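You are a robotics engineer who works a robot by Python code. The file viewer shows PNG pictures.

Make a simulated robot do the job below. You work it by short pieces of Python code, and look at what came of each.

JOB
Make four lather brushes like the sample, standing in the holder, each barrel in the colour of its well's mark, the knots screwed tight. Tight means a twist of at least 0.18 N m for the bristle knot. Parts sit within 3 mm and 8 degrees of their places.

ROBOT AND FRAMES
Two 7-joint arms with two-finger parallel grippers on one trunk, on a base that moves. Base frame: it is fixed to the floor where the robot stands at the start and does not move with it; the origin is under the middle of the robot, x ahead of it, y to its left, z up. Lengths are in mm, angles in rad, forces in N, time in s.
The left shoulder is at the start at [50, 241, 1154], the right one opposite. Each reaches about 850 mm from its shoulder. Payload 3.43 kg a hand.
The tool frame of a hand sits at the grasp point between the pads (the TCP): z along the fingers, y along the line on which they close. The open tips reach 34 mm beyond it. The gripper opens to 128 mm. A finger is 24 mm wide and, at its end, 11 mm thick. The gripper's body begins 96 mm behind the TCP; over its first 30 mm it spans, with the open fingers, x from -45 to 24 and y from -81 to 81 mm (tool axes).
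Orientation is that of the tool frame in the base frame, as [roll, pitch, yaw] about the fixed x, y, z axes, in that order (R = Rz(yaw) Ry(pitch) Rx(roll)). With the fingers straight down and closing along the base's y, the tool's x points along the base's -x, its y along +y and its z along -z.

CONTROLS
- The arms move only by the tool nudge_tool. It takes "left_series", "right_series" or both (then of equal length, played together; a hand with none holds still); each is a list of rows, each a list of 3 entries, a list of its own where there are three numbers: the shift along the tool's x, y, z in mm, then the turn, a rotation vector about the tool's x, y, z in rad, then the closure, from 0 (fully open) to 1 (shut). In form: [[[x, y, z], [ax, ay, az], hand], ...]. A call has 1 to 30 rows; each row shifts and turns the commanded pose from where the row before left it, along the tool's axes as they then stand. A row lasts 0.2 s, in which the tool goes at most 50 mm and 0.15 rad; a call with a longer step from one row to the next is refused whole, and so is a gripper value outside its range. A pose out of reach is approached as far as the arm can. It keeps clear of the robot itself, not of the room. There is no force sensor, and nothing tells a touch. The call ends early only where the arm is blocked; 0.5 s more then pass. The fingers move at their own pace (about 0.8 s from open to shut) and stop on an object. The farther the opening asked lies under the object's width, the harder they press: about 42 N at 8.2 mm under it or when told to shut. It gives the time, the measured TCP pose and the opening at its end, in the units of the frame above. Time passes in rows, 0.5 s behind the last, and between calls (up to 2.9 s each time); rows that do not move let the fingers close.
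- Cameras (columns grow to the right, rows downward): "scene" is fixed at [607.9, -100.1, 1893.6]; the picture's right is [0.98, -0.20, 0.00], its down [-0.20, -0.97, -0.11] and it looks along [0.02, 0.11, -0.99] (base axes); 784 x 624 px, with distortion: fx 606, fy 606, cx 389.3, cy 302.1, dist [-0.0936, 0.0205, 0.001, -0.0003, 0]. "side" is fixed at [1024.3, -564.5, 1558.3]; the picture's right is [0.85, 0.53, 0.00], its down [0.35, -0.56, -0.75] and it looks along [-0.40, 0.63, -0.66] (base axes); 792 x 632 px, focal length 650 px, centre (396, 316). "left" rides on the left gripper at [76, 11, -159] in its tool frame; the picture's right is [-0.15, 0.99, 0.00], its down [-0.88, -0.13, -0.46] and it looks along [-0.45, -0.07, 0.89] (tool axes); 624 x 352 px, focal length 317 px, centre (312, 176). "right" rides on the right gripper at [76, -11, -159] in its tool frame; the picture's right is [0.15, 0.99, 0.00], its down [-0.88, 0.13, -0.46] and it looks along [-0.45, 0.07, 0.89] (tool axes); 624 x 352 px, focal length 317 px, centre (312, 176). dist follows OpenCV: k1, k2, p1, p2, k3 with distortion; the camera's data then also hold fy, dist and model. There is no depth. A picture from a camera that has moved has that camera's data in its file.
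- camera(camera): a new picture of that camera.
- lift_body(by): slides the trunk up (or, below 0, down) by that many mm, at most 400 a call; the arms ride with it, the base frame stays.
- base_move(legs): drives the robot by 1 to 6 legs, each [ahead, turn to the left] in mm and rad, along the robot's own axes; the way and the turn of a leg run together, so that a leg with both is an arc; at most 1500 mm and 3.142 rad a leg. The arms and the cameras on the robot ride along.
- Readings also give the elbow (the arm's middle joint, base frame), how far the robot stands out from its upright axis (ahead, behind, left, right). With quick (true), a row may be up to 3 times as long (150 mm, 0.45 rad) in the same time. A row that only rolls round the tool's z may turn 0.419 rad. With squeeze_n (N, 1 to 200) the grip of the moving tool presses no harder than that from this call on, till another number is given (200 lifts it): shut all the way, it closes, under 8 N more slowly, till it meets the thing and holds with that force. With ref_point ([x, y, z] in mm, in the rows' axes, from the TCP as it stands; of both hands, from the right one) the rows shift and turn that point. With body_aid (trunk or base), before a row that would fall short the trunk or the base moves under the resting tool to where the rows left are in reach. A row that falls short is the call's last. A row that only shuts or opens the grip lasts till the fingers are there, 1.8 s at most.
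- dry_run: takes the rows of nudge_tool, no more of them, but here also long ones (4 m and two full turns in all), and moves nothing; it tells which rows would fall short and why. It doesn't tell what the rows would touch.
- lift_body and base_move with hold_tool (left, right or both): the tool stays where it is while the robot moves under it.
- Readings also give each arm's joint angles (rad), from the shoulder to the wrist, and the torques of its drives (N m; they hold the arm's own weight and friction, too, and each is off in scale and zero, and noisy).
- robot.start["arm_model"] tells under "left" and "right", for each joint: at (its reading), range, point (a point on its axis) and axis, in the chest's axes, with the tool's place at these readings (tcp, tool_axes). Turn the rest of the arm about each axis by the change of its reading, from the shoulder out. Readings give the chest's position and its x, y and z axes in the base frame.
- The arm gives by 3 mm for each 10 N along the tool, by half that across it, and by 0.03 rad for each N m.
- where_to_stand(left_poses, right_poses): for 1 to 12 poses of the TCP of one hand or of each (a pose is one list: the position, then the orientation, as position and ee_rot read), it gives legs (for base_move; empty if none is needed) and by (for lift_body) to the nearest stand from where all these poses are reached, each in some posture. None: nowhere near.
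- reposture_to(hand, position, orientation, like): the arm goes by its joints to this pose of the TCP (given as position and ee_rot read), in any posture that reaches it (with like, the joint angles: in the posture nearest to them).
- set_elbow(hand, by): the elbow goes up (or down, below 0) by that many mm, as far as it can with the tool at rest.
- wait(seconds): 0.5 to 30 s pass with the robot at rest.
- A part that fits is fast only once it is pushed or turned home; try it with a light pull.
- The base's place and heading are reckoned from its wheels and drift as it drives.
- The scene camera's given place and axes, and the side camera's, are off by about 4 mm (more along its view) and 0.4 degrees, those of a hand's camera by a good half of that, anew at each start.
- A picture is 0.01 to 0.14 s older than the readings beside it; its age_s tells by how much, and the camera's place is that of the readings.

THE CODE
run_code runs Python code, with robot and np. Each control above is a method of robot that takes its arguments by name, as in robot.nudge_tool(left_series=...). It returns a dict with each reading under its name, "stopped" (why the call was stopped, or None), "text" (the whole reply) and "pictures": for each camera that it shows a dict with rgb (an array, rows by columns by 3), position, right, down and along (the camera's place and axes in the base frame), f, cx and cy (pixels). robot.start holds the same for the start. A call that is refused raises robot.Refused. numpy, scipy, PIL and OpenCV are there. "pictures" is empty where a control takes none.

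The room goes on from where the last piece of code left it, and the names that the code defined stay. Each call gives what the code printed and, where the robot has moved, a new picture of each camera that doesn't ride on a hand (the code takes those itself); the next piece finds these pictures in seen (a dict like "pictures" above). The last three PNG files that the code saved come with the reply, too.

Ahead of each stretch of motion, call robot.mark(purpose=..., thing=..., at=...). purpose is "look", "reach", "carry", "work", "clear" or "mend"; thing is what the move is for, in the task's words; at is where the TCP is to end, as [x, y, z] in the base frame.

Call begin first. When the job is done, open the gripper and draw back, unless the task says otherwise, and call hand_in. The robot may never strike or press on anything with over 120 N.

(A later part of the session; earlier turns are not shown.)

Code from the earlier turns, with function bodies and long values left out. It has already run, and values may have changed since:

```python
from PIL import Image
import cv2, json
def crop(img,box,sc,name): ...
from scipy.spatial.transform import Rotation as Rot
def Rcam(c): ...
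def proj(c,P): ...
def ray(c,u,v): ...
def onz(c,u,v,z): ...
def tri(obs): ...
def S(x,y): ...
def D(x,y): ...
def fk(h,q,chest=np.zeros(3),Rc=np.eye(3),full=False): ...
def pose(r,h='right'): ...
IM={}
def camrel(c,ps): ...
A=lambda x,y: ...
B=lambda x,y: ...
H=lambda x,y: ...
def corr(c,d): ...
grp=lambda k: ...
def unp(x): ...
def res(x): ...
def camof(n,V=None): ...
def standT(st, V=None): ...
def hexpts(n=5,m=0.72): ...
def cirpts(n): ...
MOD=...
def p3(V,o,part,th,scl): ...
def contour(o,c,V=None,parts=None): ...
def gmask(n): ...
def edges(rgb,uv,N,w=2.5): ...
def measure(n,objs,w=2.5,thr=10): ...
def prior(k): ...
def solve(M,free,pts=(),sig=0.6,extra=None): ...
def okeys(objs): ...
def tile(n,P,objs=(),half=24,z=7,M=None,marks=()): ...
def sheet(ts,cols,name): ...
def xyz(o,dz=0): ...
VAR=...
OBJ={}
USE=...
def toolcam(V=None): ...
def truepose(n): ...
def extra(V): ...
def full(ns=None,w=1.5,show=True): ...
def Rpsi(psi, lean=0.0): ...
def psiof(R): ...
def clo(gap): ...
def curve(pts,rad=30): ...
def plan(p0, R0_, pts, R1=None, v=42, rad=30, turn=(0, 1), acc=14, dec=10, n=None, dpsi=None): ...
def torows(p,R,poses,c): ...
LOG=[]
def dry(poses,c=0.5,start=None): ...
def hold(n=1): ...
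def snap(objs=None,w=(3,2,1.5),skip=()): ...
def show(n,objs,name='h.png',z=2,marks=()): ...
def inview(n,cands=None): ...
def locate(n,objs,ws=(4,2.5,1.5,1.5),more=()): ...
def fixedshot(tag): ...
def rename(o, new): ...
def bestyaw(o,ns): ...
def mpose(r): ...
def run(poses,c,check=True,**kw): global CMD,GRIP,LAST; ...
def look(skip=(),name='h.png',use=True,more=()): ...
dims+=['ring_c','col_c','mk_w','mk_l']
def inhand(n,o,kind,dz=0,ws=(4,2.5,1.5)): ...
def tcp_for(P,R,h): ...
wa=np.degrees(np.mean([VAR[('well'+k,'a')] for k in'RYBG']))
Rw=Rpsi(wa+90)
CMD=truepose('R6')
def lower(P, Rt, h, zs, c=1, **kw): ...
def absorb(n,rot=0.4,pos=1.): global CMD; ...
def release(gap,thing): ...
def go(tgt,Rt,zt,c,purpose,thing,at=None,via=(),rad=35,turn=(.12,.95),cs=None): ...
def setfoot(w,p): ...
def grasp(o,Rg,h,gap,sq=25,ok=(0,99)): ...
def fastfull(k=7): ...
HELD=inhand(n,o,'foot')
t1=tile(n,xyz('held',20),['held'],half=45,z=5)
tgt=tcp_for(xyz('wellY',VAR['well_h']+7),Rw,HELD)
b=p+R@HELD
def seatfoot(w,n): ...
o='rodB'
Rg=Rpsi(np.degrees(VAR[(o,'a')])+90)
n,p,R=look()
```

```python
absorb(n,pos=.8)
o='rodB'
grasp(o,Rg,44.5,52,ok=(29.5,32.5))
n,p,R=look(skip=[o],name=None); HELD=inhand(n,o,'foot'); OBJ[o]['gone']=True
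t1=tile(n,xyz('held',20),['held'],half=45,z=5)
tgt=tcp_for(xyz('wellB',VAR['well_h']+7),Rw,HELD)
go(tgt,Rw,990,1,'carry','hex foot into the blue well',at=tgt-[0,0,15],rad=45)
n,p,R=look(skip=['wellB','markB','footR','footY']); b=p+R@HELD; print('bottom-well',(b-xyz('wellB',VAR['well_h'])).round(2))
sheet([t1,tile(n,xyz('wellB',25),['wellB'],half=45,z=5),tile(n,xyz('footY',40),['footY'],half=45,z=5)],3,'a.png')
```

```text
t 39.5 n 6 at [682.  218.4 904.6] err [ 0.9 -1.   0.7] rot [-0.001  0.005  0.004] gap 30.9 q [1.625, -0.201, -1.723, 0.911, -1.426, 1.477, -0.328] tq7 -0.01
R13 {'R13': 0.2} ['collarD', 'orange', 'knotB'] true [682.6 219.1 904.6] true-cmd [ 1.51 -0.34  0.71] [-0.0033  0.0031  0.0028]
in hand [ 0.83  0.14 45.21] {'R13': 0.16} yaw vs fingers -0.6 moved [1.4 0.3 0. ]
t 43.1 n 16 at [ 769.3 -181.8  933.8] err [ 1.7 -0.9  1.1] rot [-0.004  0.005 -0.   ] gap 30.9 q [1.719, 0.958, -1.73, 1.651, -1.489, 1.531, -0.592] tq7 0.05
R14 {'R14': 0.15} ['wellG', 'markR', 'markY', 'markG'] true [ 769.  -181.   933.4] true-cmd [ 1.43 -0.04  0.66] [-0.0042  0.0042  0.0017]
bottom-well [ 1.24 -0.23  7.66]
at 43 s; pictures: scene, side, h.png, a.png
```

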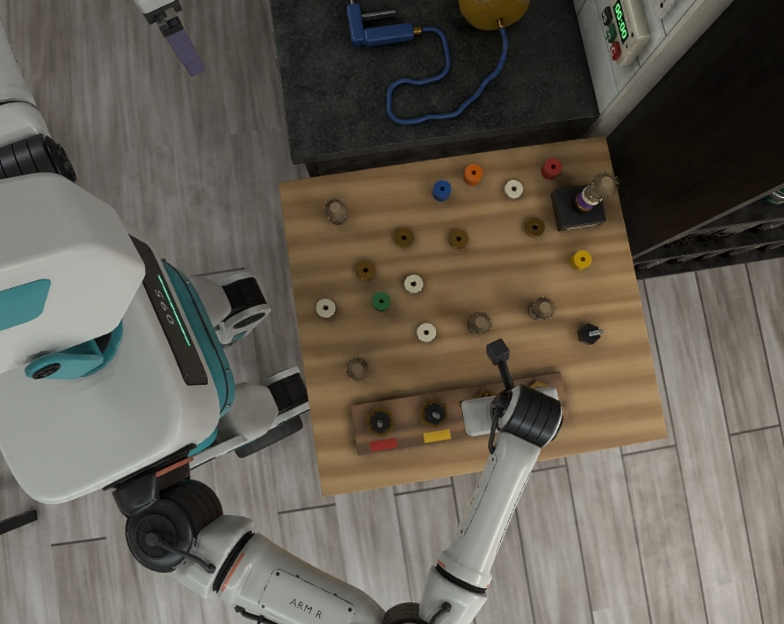

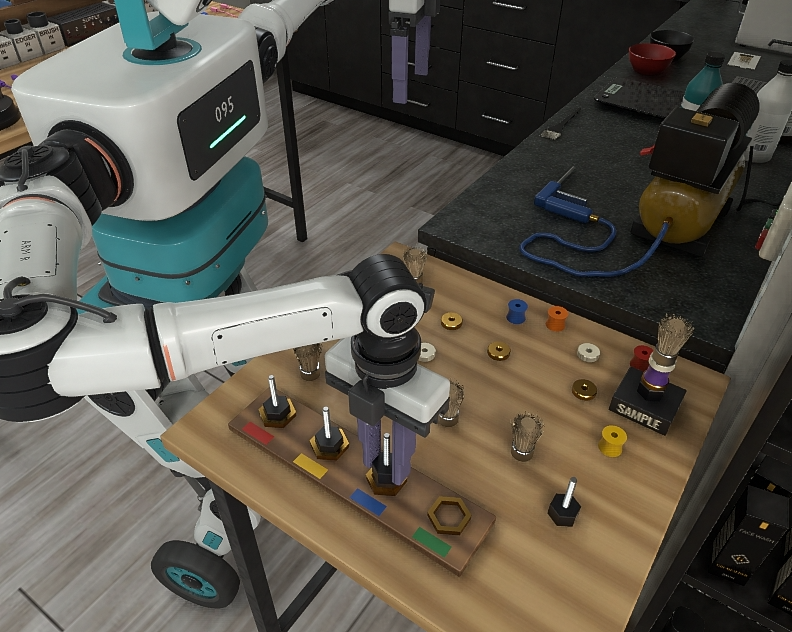

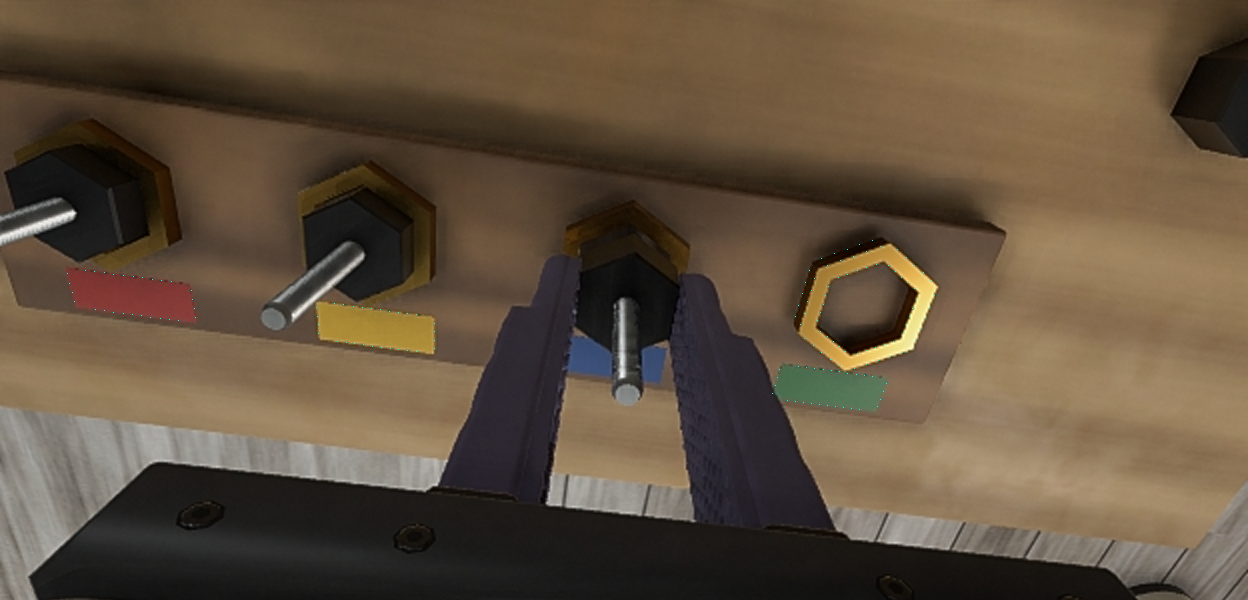

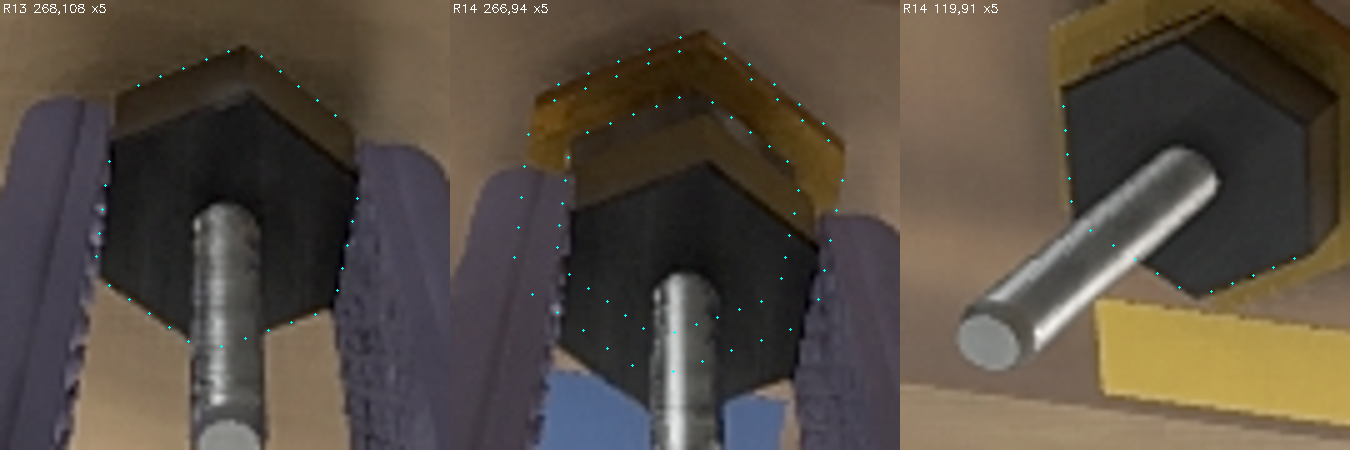

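```python
seatfoot('B',n)
release(52,'hex foot in the blue well')
o='ringC'; Rg=Rw
go(xyz(o,34+40),Rg,995,clo(52),'reach','brass ring for the blue brush',at=xyz(o,35.8))
n,p,R=look()
```

```text
t 44.3 n 5 at [ 767.2 -182.3  918.1] err [-0.4 -1.4  0. ] rot [ 0.004 -0.003  0.002] gap 30.9 q [1.691, 0.972, -1.737, 1.669, -1.511, 1.492, -0.586] tq7 -0.12
R15 {'R15': 0.16} ['wellG', 'markR', 'markY', 'markG'] true [ 767.6 -181.6  918.7] true-cmd [-0.06 -0.69  0.68] [ 0.0044 -0.003   0.0013]
bottom [ 0.07 -0.49  0.68]
t 45.3 n 1 at [ 767.  -183.2  918.9] err [-0.6 -1.9  0.5] rot [ 0.002 -0.002  0.001] gap 52.3 q [1.691, 0.976, -1.737, 1.67, -1.511, 1.492, -0.586] tq7 0.0
t 48.2 n 13 at [783.8 107.7 932.8] err [-0.9  0.1 -0.5] rot [-0.    -0.002 -0.   ] gap 52.3 q [1.667, 0.084, -1.709, 0.942, -1.419, 1.52, -0.424] tq7 0.01
R16 {'R16': 0.24} ['collarB', 'collarD', 'ringA', 'ringB', 'ringC', 'ringD', 'green', 'yellow'] true [784.5 107.8 933.1] true-cmd [-0.15  0.2  -0.22] [-0.0015 -0.0019  0.0008]
at 48 s; pictures: scene, side, h.png
```

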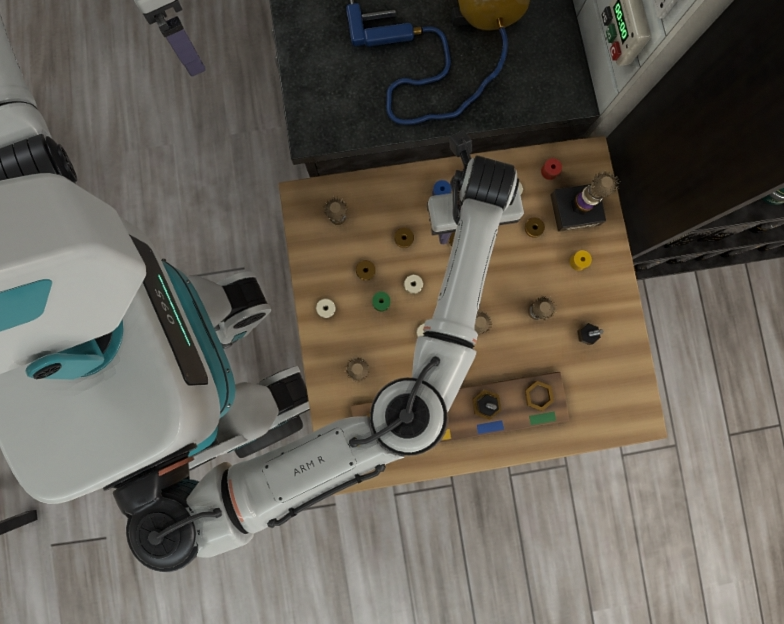

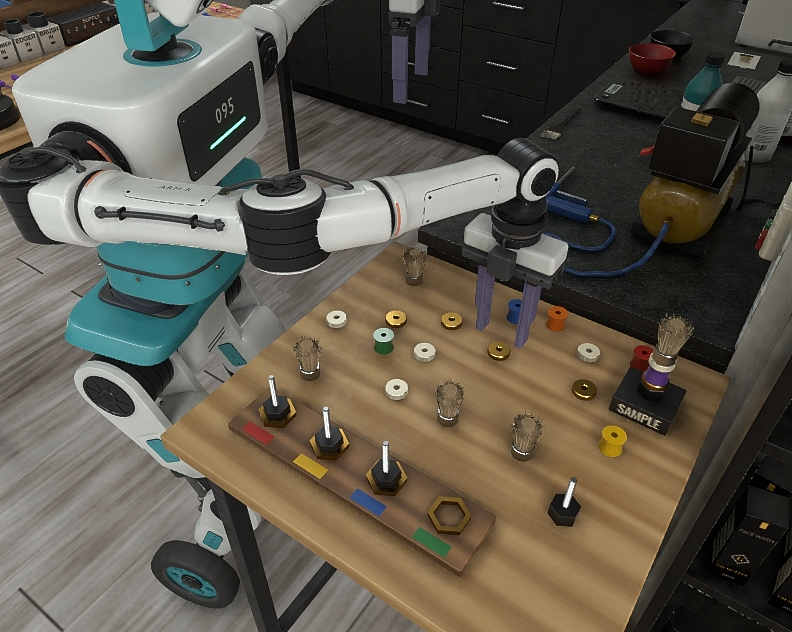

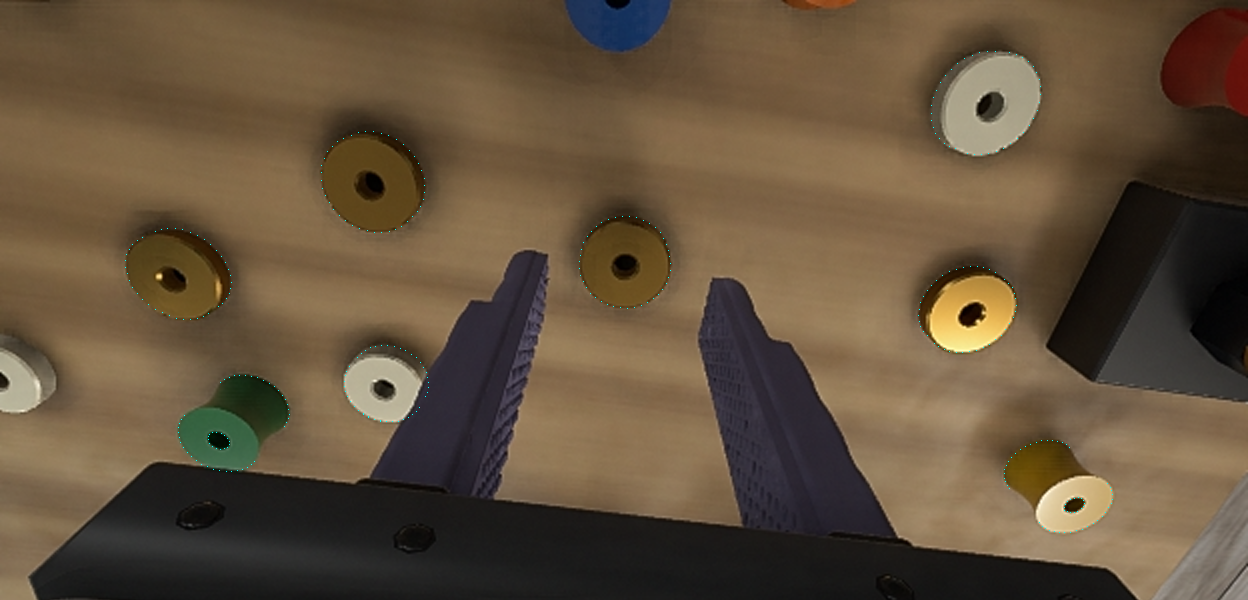

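```python
VAR['tip_r']=2.9; dims.append('tip_r')
FP=[('x','foot_a',('foot_h',),'far'),('h','tip_r',('rod_h',),'all')]
for w in'RYB': OBJ['foot'+w]['parts']=FP
fixedshot('3'); USE['sd3']=['footR','footY','footB','wellG','markR','markY','markB','markG','collarC','collarB']
USE['R10'].append('footR'); USE['R11'].append('footR'); USE['R14']+=['footR','footY']; USE['R15']+=['footR','footY']
full(w=2,show=False); full()
for w in'RYB': print(w,(xyz('foot'+w)-xyz('well'+w)).round(2),np.degrees(VAR[('foot'+w,'a')]).round(1))
absorb(n,pos=.6)
o='ringC'
grasp(o,Rg,35.8,52,ok=(32,36))
n,p,R=look(skip=[o],name=None); HELD=inhand(n,o,'ring'); OBJ[o]['gone']=True
t1=tile(n,xyz('held',5),['held'],half=45,z=5)
tgt=tcp_for(xyz('footB',VAR['rod_h']+8),Rw,HELD)
go(tgt,Rw,tgt[2]+6,1,'carry','brass ring onto the blue brush',at=tgt-[0,0,60],rad=45)
n,p,R=look(skip=['markB','footB']); b=p+R@HELD; print('bottom-tip',(b-xyz('footB',VAR['rod_h'])).round(2))
sheet([t1,tile(n,xyz('footB',70),['footB'],half=45,z=5),tile(n,xyz('footY',50),['footY'],half=45,z=5)],3,'a.png')
```

```text
{'L1': 0.26, 'R1': 0.16, 'R10': 0.17, 'R11': 0.15, 'R12': 0.14, 'R13': 0.16, 'R14': 0.15, 'R15': 0.16, 'R16': 0.19, 'R2': 0.23, 'R3': 0.19, 'R4': 0.17, 'R5': 0.27, 'R6': 0.16, 'R7': 0.17, 'R8': 0.18, 'R9': 0.24, 'sc0': 0.18, 'sd0': 0.16, 'sd2': 0.15, 'sd3': 0.16}
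{'z0': 859.39, 'ring_r': 17.14, 'ring_h': 8.09, 'col_r': 15.99, 'col_h': 9.12, 'bar_r': 15.37, 'bar_rb': 15.54, 'bar_h': 25.58, 'bar_hole': 4.12, 'foot_a': 15.75, 'foot_h': 19.91, 'well_o': 22.24, 'well_i': 16.38, 'well_h': 21.35, 'fer_r': 14.61, 'top_r': 9.04, 'knot_h': 60.48, 'rod_h': 71.52, 'board_h': 13.68, 'ring_c': 0.58, 'col_c': 0.3, 'mk_w': 8.1, 'mk_l': 22.07, 'tip_r': 3.52, 'tipw': 11.54, 'tipg': 0.68, 'tipz': 33.98} sd z0 0.76
mount [-1.3551 -2.1066 -2.5867 -0.0018  0.0032  0.001 ] [0.1788 0.2978 0.6501 0.0007 0.0006 0.0007]
R [ 0.15  0.39 13.68] -3.6
Y [ 0.6  -0.42 13.68] -2.7
B [ 0.02 -0.11 13.68] -2.7
t 50.3 n 5 at [784.  108.2 895.3] err [-0.5  0.6  0.1] rot [ 0.001 -0.003 -0.   ] gap 34.0 q [1.604, 0.079, -1.735, 0.944, -1.45, 1.459, -0.419] tq7 0.04
R17 {'R17': 0.23} ['collarB', 'collarD', 'ringA', 'ringB', 'ringD', 'yellow'] true [782.7 108.8 894.4] true-cmd [-1.82  1.22 -0.75] [-0.0001 -0.002   0.0008]
in hand [-2.3   0.22 35.05] {'R17': 0.53} yaw vs fingers 2.7 moved [-1.6 -1.1  0. ]
t 53.1 n 12 at [ 766.3 -179.1  987.2] err [-1.5 -1.4 -0.5] rot [ 0.001 -0.001 -0.   ] gap 33.7 q [1.812, 0.953, -1.689, 1.641, -1.426, 1.639, -0.59] tq7 -0.09
R18 {'R18': 0.17} ['rodD', 'wellG', 'markR', 'markY', 'markG', 'footR', 'footY'] true [ 766.9 -179.7  987.3] true-cmd [-0.86 -1.9  -0.34] [ 0.0011 -0.001   0.0012]
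bottom-tip [-0.82 -1.86  7.65]
at 53 s; pictures: scene, side, h.png, a.png
```

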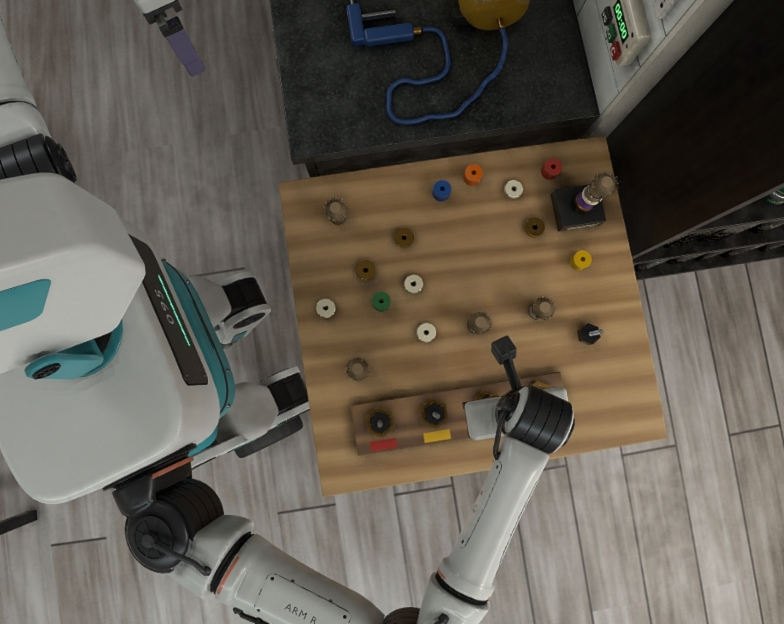

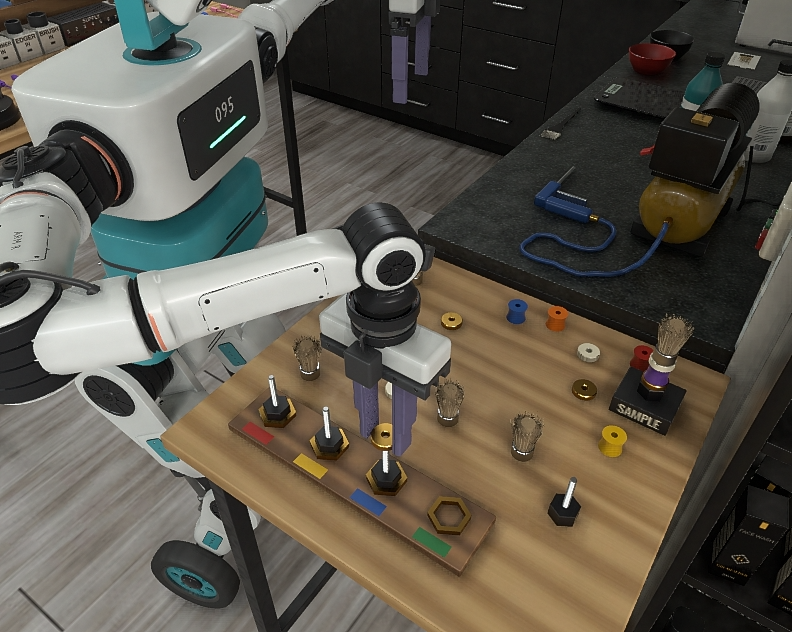

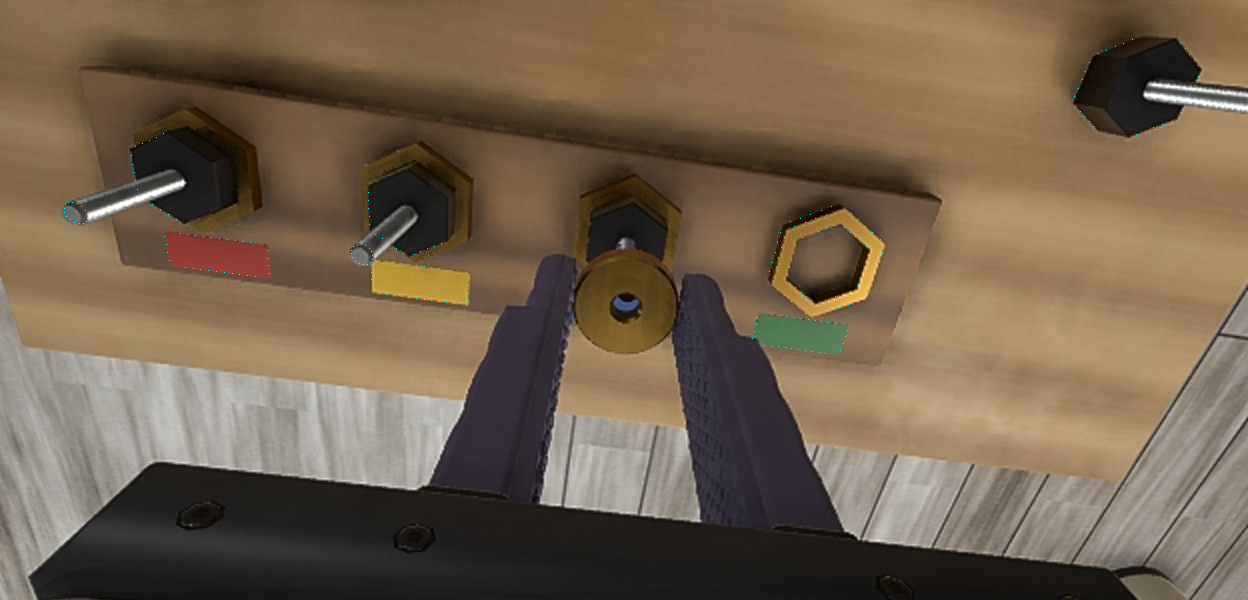

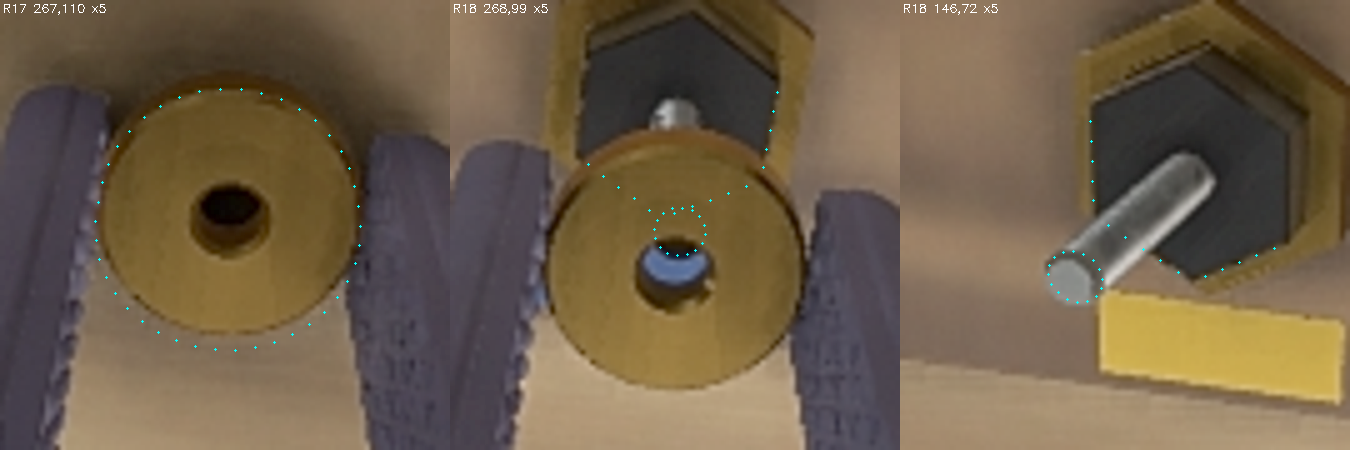

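```python
VAR.update(hole_r=4.8,rod_r=3.8,tip_c=.9); dims.remove('tip_r'); dims+=['rod_r']
FP=[('x','foot_a',('foot_h',),'far'),('h','rod_r',('rod_h -tip_c',),'far')]
for w in'RYB': OBJ['foot'+w]['parts']=FP
HP={'ring':MOD['ring']+[('h','hole_r',('ring_h',),'all')],'collar':MOD['collar']+[('h','hole_r',('col_h',),'all')],'barrel':MOD['barrel'],'foot':MOD['foot']}
def support(n,o,w=1.2):
    c=camof(n); return sum(np.exp(-(((proj(c,p3(VAR,o,m[2],m[3],m[4]))-m[5])*m[6]).sum(1))**2/.5).sum() for m in measure(n,[o],w))
def fitheld(n,kind,h0,zb=None,Rrel=None):
    # h0: guess of the part's bottom in the tool frame; zb: its height in the map, if it stands on the table
    p,R=truepose(n); OBJ['held']=dict(kind=kind,gone=True,parts=HP[kind]); res=[]
    for dx in(-2.4,-1.2,0,1.2,2.4):
        b=p+R@(h0+[dx,0,0]); z=b[2] if zb is None else zb
        VAR[('held','x')],VAR[('held','y')]=b[:2]; VAR[('held','z')]=z-VAR['z0']; VAR[('held','a')]=np.radians(psiof(R)-90)
        for w in(2,1.5,1.2): e=solve(measure(n,['held'],w),okeys(['held']))
        res.append((support(n,'held'),VAR[('held','x')],VAR[('held','y')],VAR[('held','z')],VAR[('held','a')],e[n]))
    s_,*v,e=max(res)
    for k,a in zip('xyza',v): VAR[('held',k)]=a
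    h=R.T@(xyz('held',v[2])-p); print(n,'in hand',h.round(2),'res',e,'support',[round(r[0]) for r in res]); return h
USE['sd3']=[o for o in USE['sd3']]
full(show=False)
for w in'RYB': print(w,(xyz('foot'+w)-xyz('well'+w)).round(2),np.degrees(VAR[('foot'+w,'a')]).round(1))
print({k:round(VAR[k],2) for k in('rod_h','rod_r','foot_h','ring_h','z0','board_h')})
p,R=truepose('R17'); h=fitheld('R17','ring',np.array([0,0,p[2]-VAR['z0']]),VAR['z0']); t1=tile('R17',xyz('held',5),['held'],half=40,z=6)
HELD=fitheld('R18','ring',h); p,R=truepose('R18'); b=p+R@HELD; print('bottom-tip',(b-xyz('footB',VAR['rod_h'])).round(2))
sheet([t1,tile('R18',b+[0,0,-5],['held'],half=40,z=6),tile('R18',xyz('footY',50),['footY'],half=40,z=6)],3,'a.png')
```

```text
R [ 0.15  0.38 13.68] -3.4
Y [ 0.54 -0.51 13.68] -2.5
B [ 0.13 -0.2  13.68] -2.6
{'rod_h': np.float64(72.51), 'rod_r': np.float64(3.79), 'foot_h': np.float64(19.87), 'ring_h': np.float64(8.1), 'z0': np.float64(859.2), 'board_h': np.float64(13.68)}
R17 in hand [-0.09  0.15 35.2 ] res 0.41 support [19, 34, 34, 34, 35]
R18 in hand [-0.13  0.09 35.2 ] res 0.4 support [15, 38, 38, 38, 14]
bottom-tip [-0.94  0.46  6.68]
at 53 s; pictures: a.png
```

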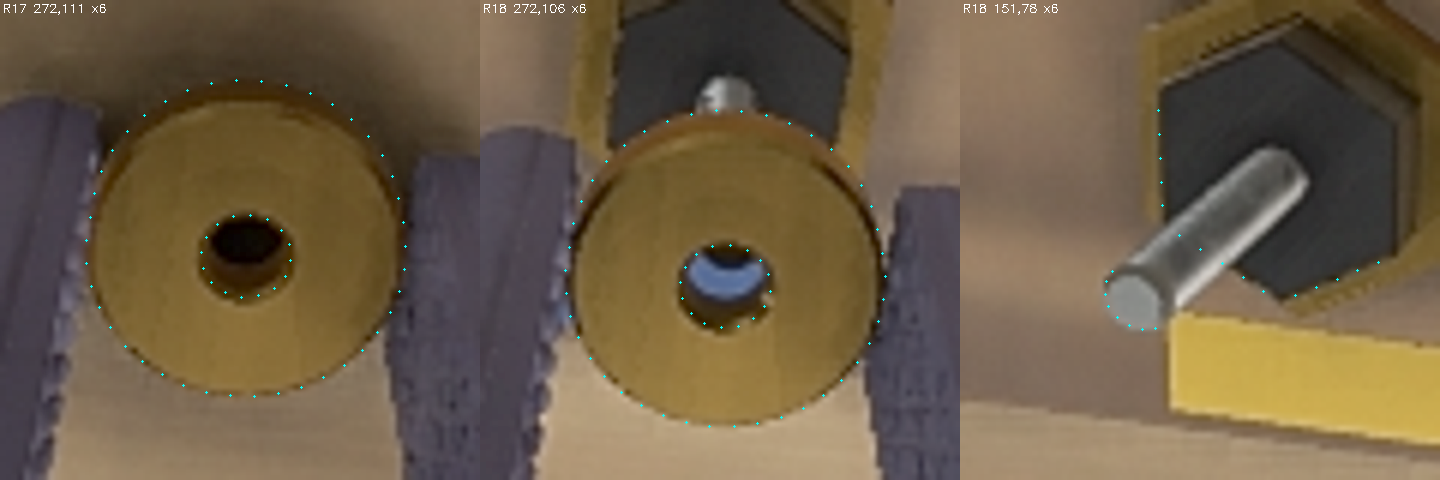

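```python
VAR['hole_r']=5.0
def thread(w,n,Rt,kind):
    absorb(n); zt=VAR['z0']+VAR['board_h']+VAR['rod_h']
    lower(xyz('foot'+w),Rt,HELD,[zt+4,zt+1.5,zt-.5,zt-3,zt-6])
    n,p,R=look(skip=['mark'+w,'foot'+w,'well'+w],name=None); h=fitheld(n,kind,HELD); b=p+R@HELD
    print('bottom-tip',(b-xyz('foot'+w,VAR['rod_h'])).round(2),'shift in hand',(h-HELD).round(2))
    return n,b,(p[2]-CMD[0][2]<1.6 and np.linalg.norm(h-HELD)<1.)
def slide(w,Rt,zb,b):
    P=xyz('foot'+w); tg=tcp_for([P[0],P[1],zb],Rt,HELD)
    run(plan(*CMD,[tg],Rt,v=16,acc=8,dec=5),1)
    n,p,R=look(skip=['mark'+w,'foot'+w,'well'+w]); print('bottom-seat',(p+R@HELD-[P[0],P[1],zb]).round(2)); return n,p,R
n,b,ok=thread('B','R18',Rw,'ring'); t1=tile(n,b,['held'],half=40,z=6); print(ok)
if ok:
    n,p,R=slide('B',Rw,VAR['z0']+VAR['board_h']+VAR['foot_h']+.3,b)
    sheet([t1,tile(n,p+R@HELD,[],half=40,z=6)],2,'a.png')
else: sheet([t1],1,'a.png')
```

```text
t 54.4 n 5 at [ 768.4 -178.8  974.8] err [0.3 1.3 0.2] rot [ 0.001 -0.001  0.   ] gap 33.7 q [1.789, 0.953, -1.696, 1.642, -1.443, 1.614, -0.59] tq7 0.03
R19 {'R19': 0.17} ['rodD', 'wellG', 'markR', 'markY', 'markG', 'footR', 'footY'] true [ 768.6 -179.3  974.8] true-cmd [0.5  0.72 0.27] [-0.0007 -0.0012  0.0011]
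R19 in hand [-0.18  0.12 35.2 ] res 0.38 support [19, 40, 40, 40, 20]
bottom-tip [ 0.54  0.7  -5.73] shift in hand [-0.04  0.03  0.  ]
True
t 56.1 n 6 at [ 767.6 -179.3  928.7] err [-0.5  0.7  0.4] rot [ 0.001 -0.003  0.   ] gap 33.7 q [1.738, 0.958, -1.765, 1.663, -1.482, 1.508, -0.581] tq7 0.09
R20 {'R20': 0.16} ['wellG', 'markR', 'markY', 'markG', 'footR', 'footY'] true [ 767.8 -178.7  929.1] true-cmd [-0.28  1.35  0.9 ] [-0.001  -0.0028  0.001 ]
bottom-seat [-0.18  1.31  0.9 ]
at 56 s; pictures: scene, side, h.png, a.png
```

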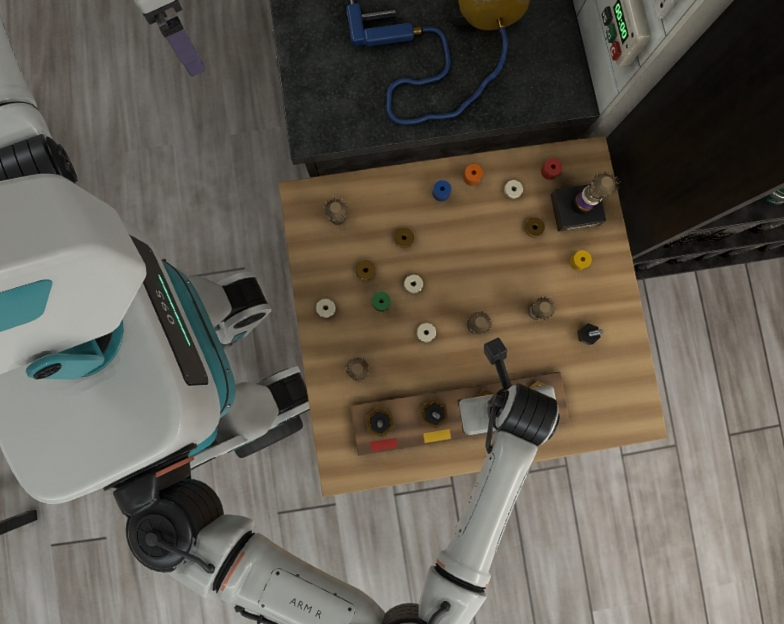

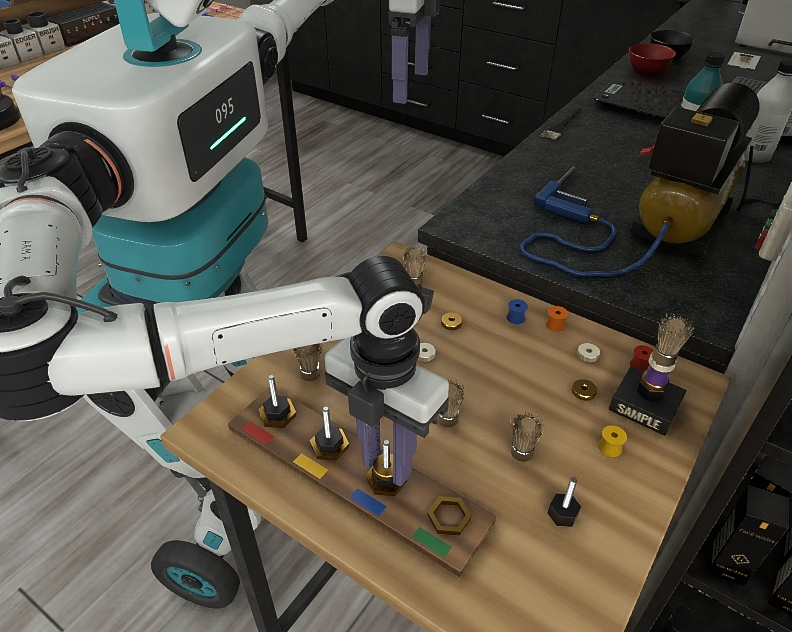

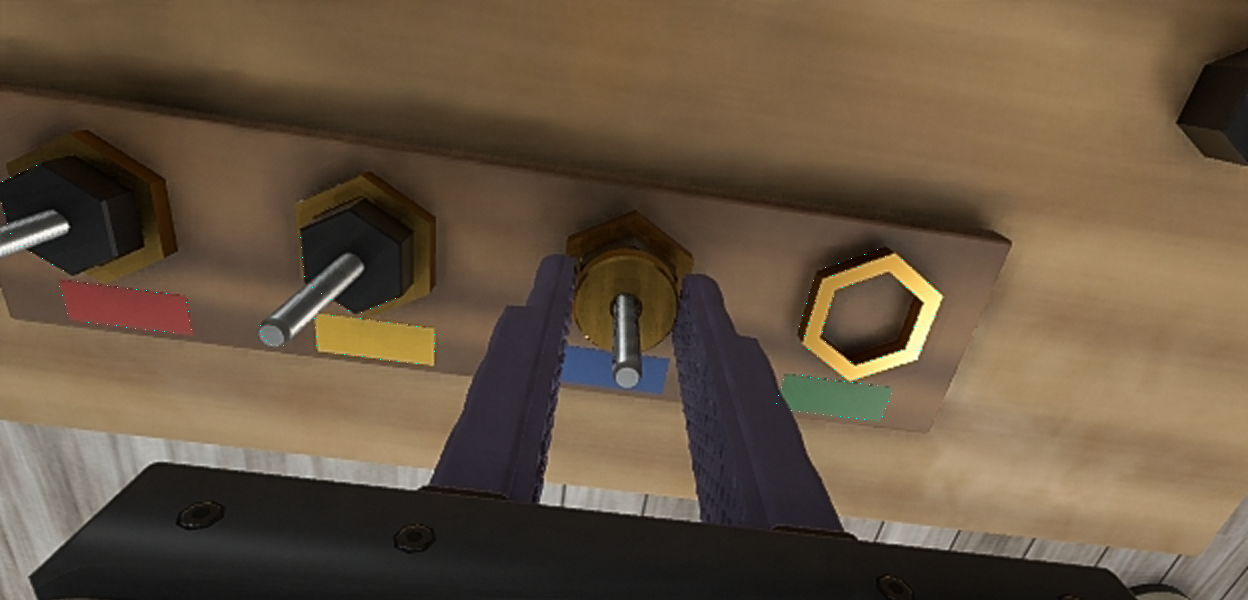

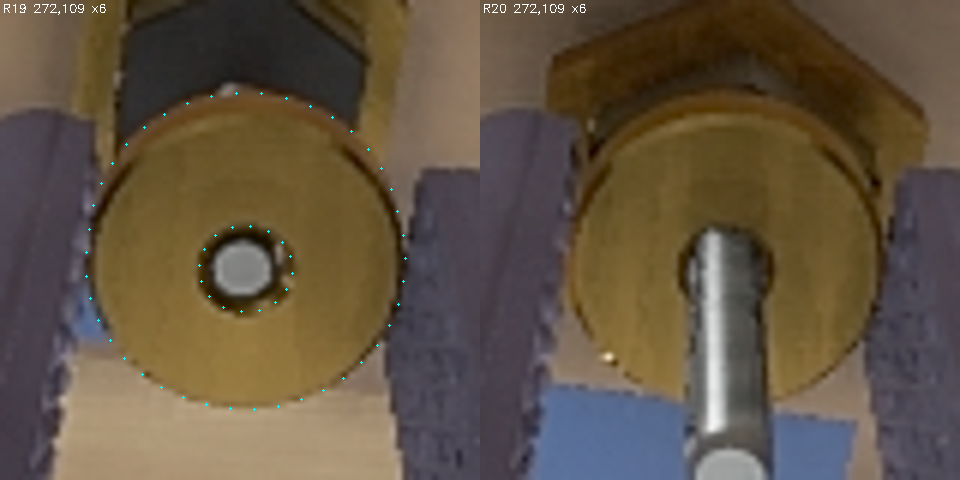

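```python
src=open('vis.py').read()
src=src.replace("for part,th,scl,uv,N in contour(o,c):\n            if not len(th)","for part,th,scl,uv,N in contour(o,c,parts=IM[n].get('parts',{}).get(o)):\n            if not len(th)")
keepMOD=MOD; open('vis.py','w').write(src); exec(src); MOD=keepMOD
WP=[('x','well_o',('board_h',),'near')]
FULLW={'R','Y','B'}
for w in FULLW: OBJ['foot'+w]['gone']=True; OBJ['well'+w]['gone']=False
_snap=snap
def snap():
    n=_snap(); IM[n]['parts']={'well'+w:WP for w in FULLW}; return n
def show(n,objs,name='h.png',z=2,marks=()):
    c=camof(n); t=cv2.resize(IM[n]['cam']['rgb'],None,fx=z,fy=z,interpolation=cv2.INTER_CUBIC)
    for o in objs:
        for part,th,scl,uv,N in contour(o,c,parts=IM[n].get('parts',{}).get(o)):
            for q in uv*z:
                if 0<=q[0]<t.shape[1] and 0<=q[1]<t.shape[0]: t[int(q[1]),int(q[0])]=(0,255,255)
    Image.fromarray(t[:int(280*z)]).save(name)
def aim(w): return (xyz('foot'+w)[:2]+xyz('well'+w)[:2])/2
STK={'ring':('foot_h',),'barrel':('foot_h','ring_h'),'collar':('foot_h','ring_h','bar_h'),'knot':('foot_h','ring_h','bar_h','col_h')}
def zseat(kind): return VAR['z0']+VAR['board_h']+sum(VAR[k] for k in STK[kind])
def ztip(): return VAR['z0']+VAR['board_h']+VAR['rod_h']
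CN=dict(R='red',Y='yellow',B='blue',G='green'); KN=dict(ring='brass ring',barrel='barrel',collar='white collar',knot='bristle knot',foot='hex foot')
GH=dict(ring=35.8,collar=36.,barrel=37.,foot=44.5); GAP=dict(ring=(32,36),collar=(30,34),barrel=(28.5,32.5),foot=(29.5,32.5))
def approach(o,w,Rg,zt=995,hov=40,via=(),gap=52):
    kind=OBJ[o]['kind']
    go(xyz(o,34+hov),Rg,zt,clo(gap),'reach',f'{KN[kind]} for the {CN[w]} brush',at=xyz(o,GH[kind]),via=via)
    n,p,R=look(); c=camof(n); sup=support(n,o); print('support of',o,round(sup)); return n,sup
def fetch(o,w,n,Rg,Rt,via=(),zt=None,gap=52):
    global HELD
    kind=OBJ[o]['kind']; absorb(n,pos=.6)
    grasp(o,Rg,GH[kind],gap,ok=GAP[kind])
    n,p,R=look(skip=[o],name=None); HELD=fitheld(n,kind,R.T@(xyz(o)-p)*[1,0,1],VAR['z0']); OBJ[o]['gone']=True
    tgt=tcp_for([*aim(w),ztip()+8],Rt,HELD)
    go(tgt,Rt,zt or tgt[2]+6,1,'carry',f'{KN[kind]} onto the {CN[w]} brush',at=tcp_for([*aim(w),zseat(kind)],Rt,HELD),rad=45,via=via)
    n,p,R=look(skip=['mark'+w,'well'+w],name=None); h=fitheld(n,kind,HELD); assert np.linalg.norm(h-HELD)<.8; HELD=h
    b=p+R@HELD; print('bottom-tip',(b-[*aim(w),ztip()]).round(2)); return n
def put(w,n,Rt,kind):
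    absorb(n,pos=.8); zt=ztip(); P=aim(w)
    lower(P,Rt,HELD,[zt+4,zt+1.5,zt-.5,zt-3,zt-6])
    n,p,R=look(skip=['mark'+w,'well'+w],name=None); h=fitheld(n,kind,HELD); b=p+R@HELD
    print('bottom-tip',(b-[*P,zt]).round(2),'shift in hand',(h-HELD).round(2)); t1=tile(n,b+[0,0,5],['held'],half=40,z=4)
    if not(p[2]-CMD[0][2]<1.7 and np.linalg.norm(h-HELD)<1.):
        show(n,['held']); raise RuntimeError('not threaded?')
    absorb(n,pos=.5)
    run(plan(*CMD,[tcp_for([*P,zseat(kind)],Rt,HELD)],Rt,v=16,acc=8,dec=5),1)
    n,p,R=look(skip=['mark'+w,'well'+w],name=None); e=p+R@HELD-[*P,zseat(kind)]; print('bottom-seat',e.round(2))
    sheet([t1,tile(n,p+R@HELD+[0,0,5],[],half=40,z=4)],2,'a.png'); assert e[2]<2.
    absorb(n,pos=.4)
    release(52,f'{KN[kind]} on the {CN[w]} brush')
absorb(n,pos=.5)
release(52,'brass ring on the blue brush')
n,sup=approach('ringB','Y',Rw)
```

```text
t 56.8 n 1 at [ 766.6 -177.   929.1] err [-1.4  2.4  0.4] rot [-0.001 -0.003 -0.   ] gap 51.7 q [1.74, 0.96, -1.763, 1.669, -1.484, 1.506, -0.578] tq7 -0.13
t 60.1 n 14 at [690.9 130.3 930. ] err [-1.1  1.5 -3.2] rot [-0.001 -0.003  0.   ] gap 51.7 q [1.695, 0.122, -1.714, 1.325, -1.422, 1.48, -0.087] tq7 0.03
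R21 {'R21': 0.21} ['collarA', 'collarB', 'collarD', 'ringA', 'ringB', 'ringD', 'blue', 'orange', 'yellow', 'knotB'] true [691.9 130.8 930.2] true-cmd [-0.14  2.   -3.04] [-0.0024 -0.0027  0.0005]
support of ringB 33
at 60 s; pictures: scene, side, h.png
```

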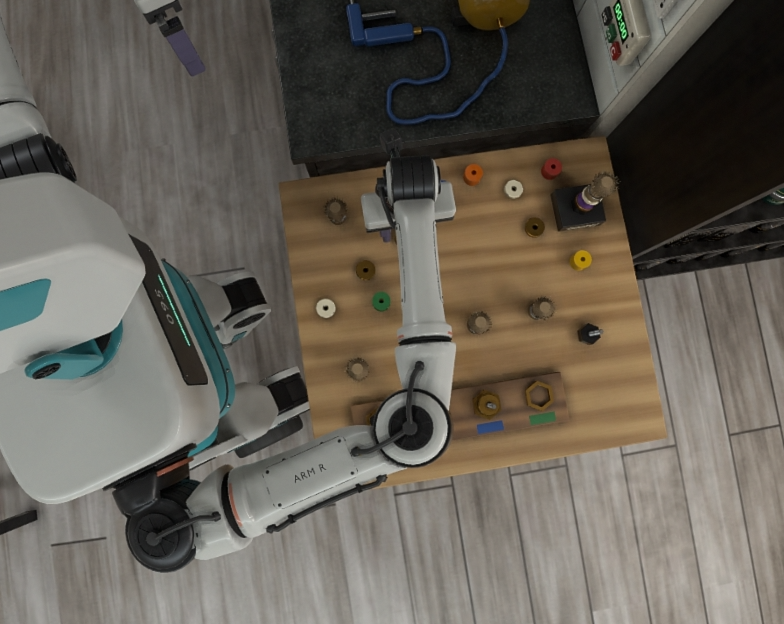

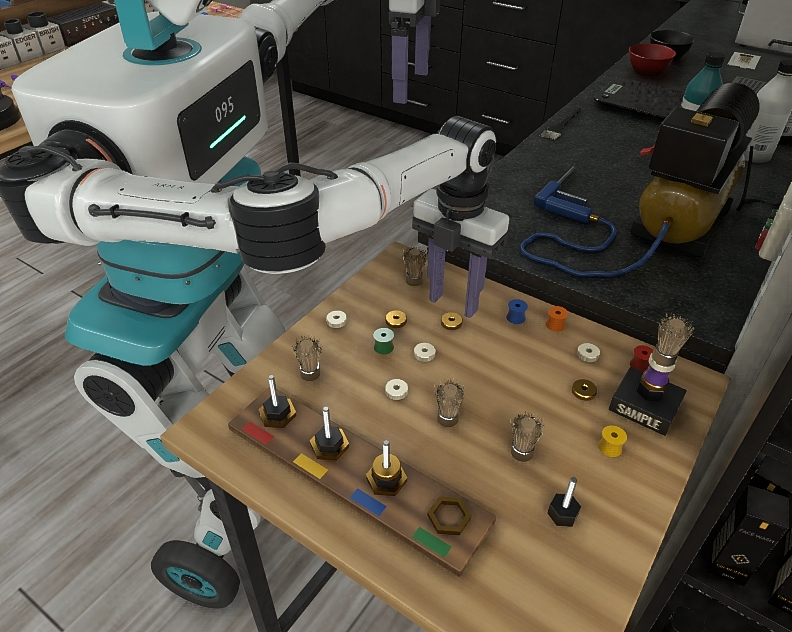

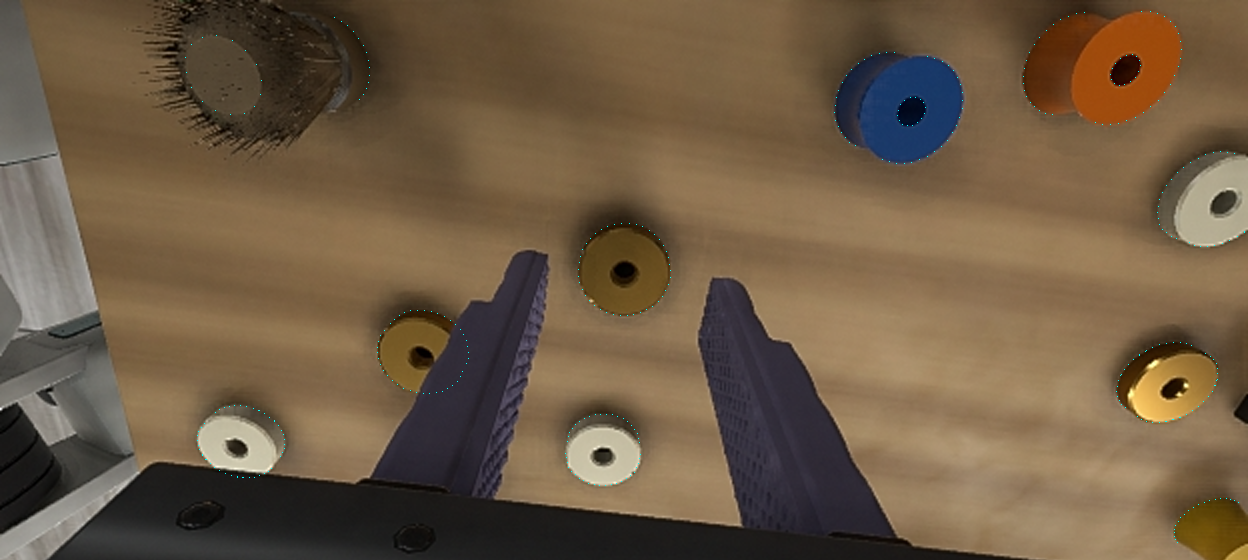

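```python
n2,p,R=look(name=None)
print([ (l[1]['time_s'],l[1]['chest position']) for l in LOG[-12:]])
```

```text
R22 {'R22': 0.22} ['collarA', 'collarB', 'collarD', 'ringA', 'ringB', 'ringD', 'blue', 'orange', 'yellow', 'knotB'] true [691.9 130.8 930.2] true-cmd [-0.14  2.   -3.03] [-0.0023 -0.0026  0.0005]
[(36.9, [220.7, -0.2, 1153.8]), (39.5, [220.7, -0.3, 1153.8]), (43.1, [220.0, -1.3, 1156.7]), (44.3, [220.0, -1.1, 1156.6]), (45.3, [219.9, -1.3, 1156.7]), (48.2, [219.7, -1.6, 1154.5]), (50.3, [219.7, -1.5, 1154.5]), (53.1, [220.5, -1.9, 1156.1]), (54.4, [220.6, -1.9, 1156.1]), (56.1, [219.7, -0.3, 1152.8]), (56.8, [219.6, -0.2, 1152.8]), (60.1, [219.7, -0.8, 1155.2])]
at 60 s; pictures: none, as the robot has not moved
```

```python
del USE[n2]
n=fetch('ringB','Y',n,Rw,Rw)
put('Y',n,Rw,'ring')
n,sup=approach('ringA','R',Rw)
```

```text
t 62.4 n 5 at [690.2 127.  895.4] err [-1.8 -1.8  0.4] rot [-0.001  0.005  0.002] gap 34.3 q [1.637, 0.127, -1.745, 1.328, -1.459, 1.428, -0.087] tq7 -0.06
R23 {'R23': 0.26} ['ringA', 'blue', 'orange', 'knotB'] true [691.1 128.2 895.3] true-cmd [-0.9  -0.59  0.35] [-0.0005  0.0061  0.0008]
R23 in hand [ 0.43  0.1  36.15] res 0.35 support [22, 35, 35, 35, 35]
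t 65.4 n 13 at [ 679.4 -177.2  990.6] err [ 1.3 -0.9  1. ] rot [-0.002  0.004  0.001] gap 34.0 q [1.857, 1.1, -1.676, 2.011, -1.384, 1.655, -0.361] tq7 0.0
R24 {'R24': 0.12} ['wellR', 'wellB', 'wellG', 'markR', 'markB', 'markG'] true [ 678.3 -176.5  990.7] true-cmd [ 0.22 -0.23  1.17] [-0.0016  0.0054  0.0009]
R24 in hand [ 0.67  0.2  36.15] res 0.26 support [17, 37, 37, 37, 37]
bottom-tip [ 0.13 -0.05  9.17]
t 66.7 n 5 at [ 676.9 -175.4  974. ] err [-1.   1.2 -1.6] rot [-0.002  0.004  0.001] gap 34.0 q [1.826, 1.103, -1.688, 2.025, -1.415, 1.623, -0.356] tq7 0.0
R25 {'R25': 0.14} ['wellR', 'wellB', 'wellG', 'markR', 'markB', 'markG'] true [ 677.6 -175.9  975.3] true-cmd [-0.43  0.64 -0.2 ] [-0.0022  0.0052  0.0016]
R25 in hand [ 0.71  0.16 36.14] res 0.32 support [21, 39, 38, 39, 15]
bottom-tip [-0.62  0.56 -6.2 ] shift in hand [ 0.05 -0.04 -0.  ]
t 68.2 n 6 at [ 677.1 -176.8  930.1] err [-0.8 -0.3  1.2] rot [ 0.006 -0.003  0.002] gap 34.0 q [1.731, 1.122, -1.726, 2.051, -1.515, 1.524, -0.351] tq7 0.03
R26 {'R26': 0.16} ['wellR', 'wellB', 'wellG', 'markR', 'markB', 'markG'] true [ 677.2 -176.9  930.5] true-cmd [-0.83 -0.31  1.58] [ 0.0037 -0.0048  0.0008]
bottom-seat [-0.66 -0.17  1.58]
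t 69.0 n 1 at [ 677.9 -177.6  929.3] err [ 0.3 -1.  -0.3] rot [ 0.004 -0.     0.002] gap 52.1 q [1.728, 1.122, -1.728, 2.051, -1.517, 1.52, -0.351] tq7 0.04
t 72.0 n 13 at [617.3  85.1 932.4] err [ 2.2 -1.  -0.8] rot [ 0.002 -0.003 -0.001] gap 52.1 q [1.738, 0.279, -1.719, 1.751, -1.429, 1.443, 0.176] tq7 -0.01
R27 {'R27': 0.18} ['collarA', 'ringA', 'green'] true [617.   86.2 932.4] true-cmd [ 1.93  0.1  -0.76] [-0.0001  0.0001 -0.0009]
support of ringA 32
at 72 s; pictures: scene, side, a.png, h.png
```

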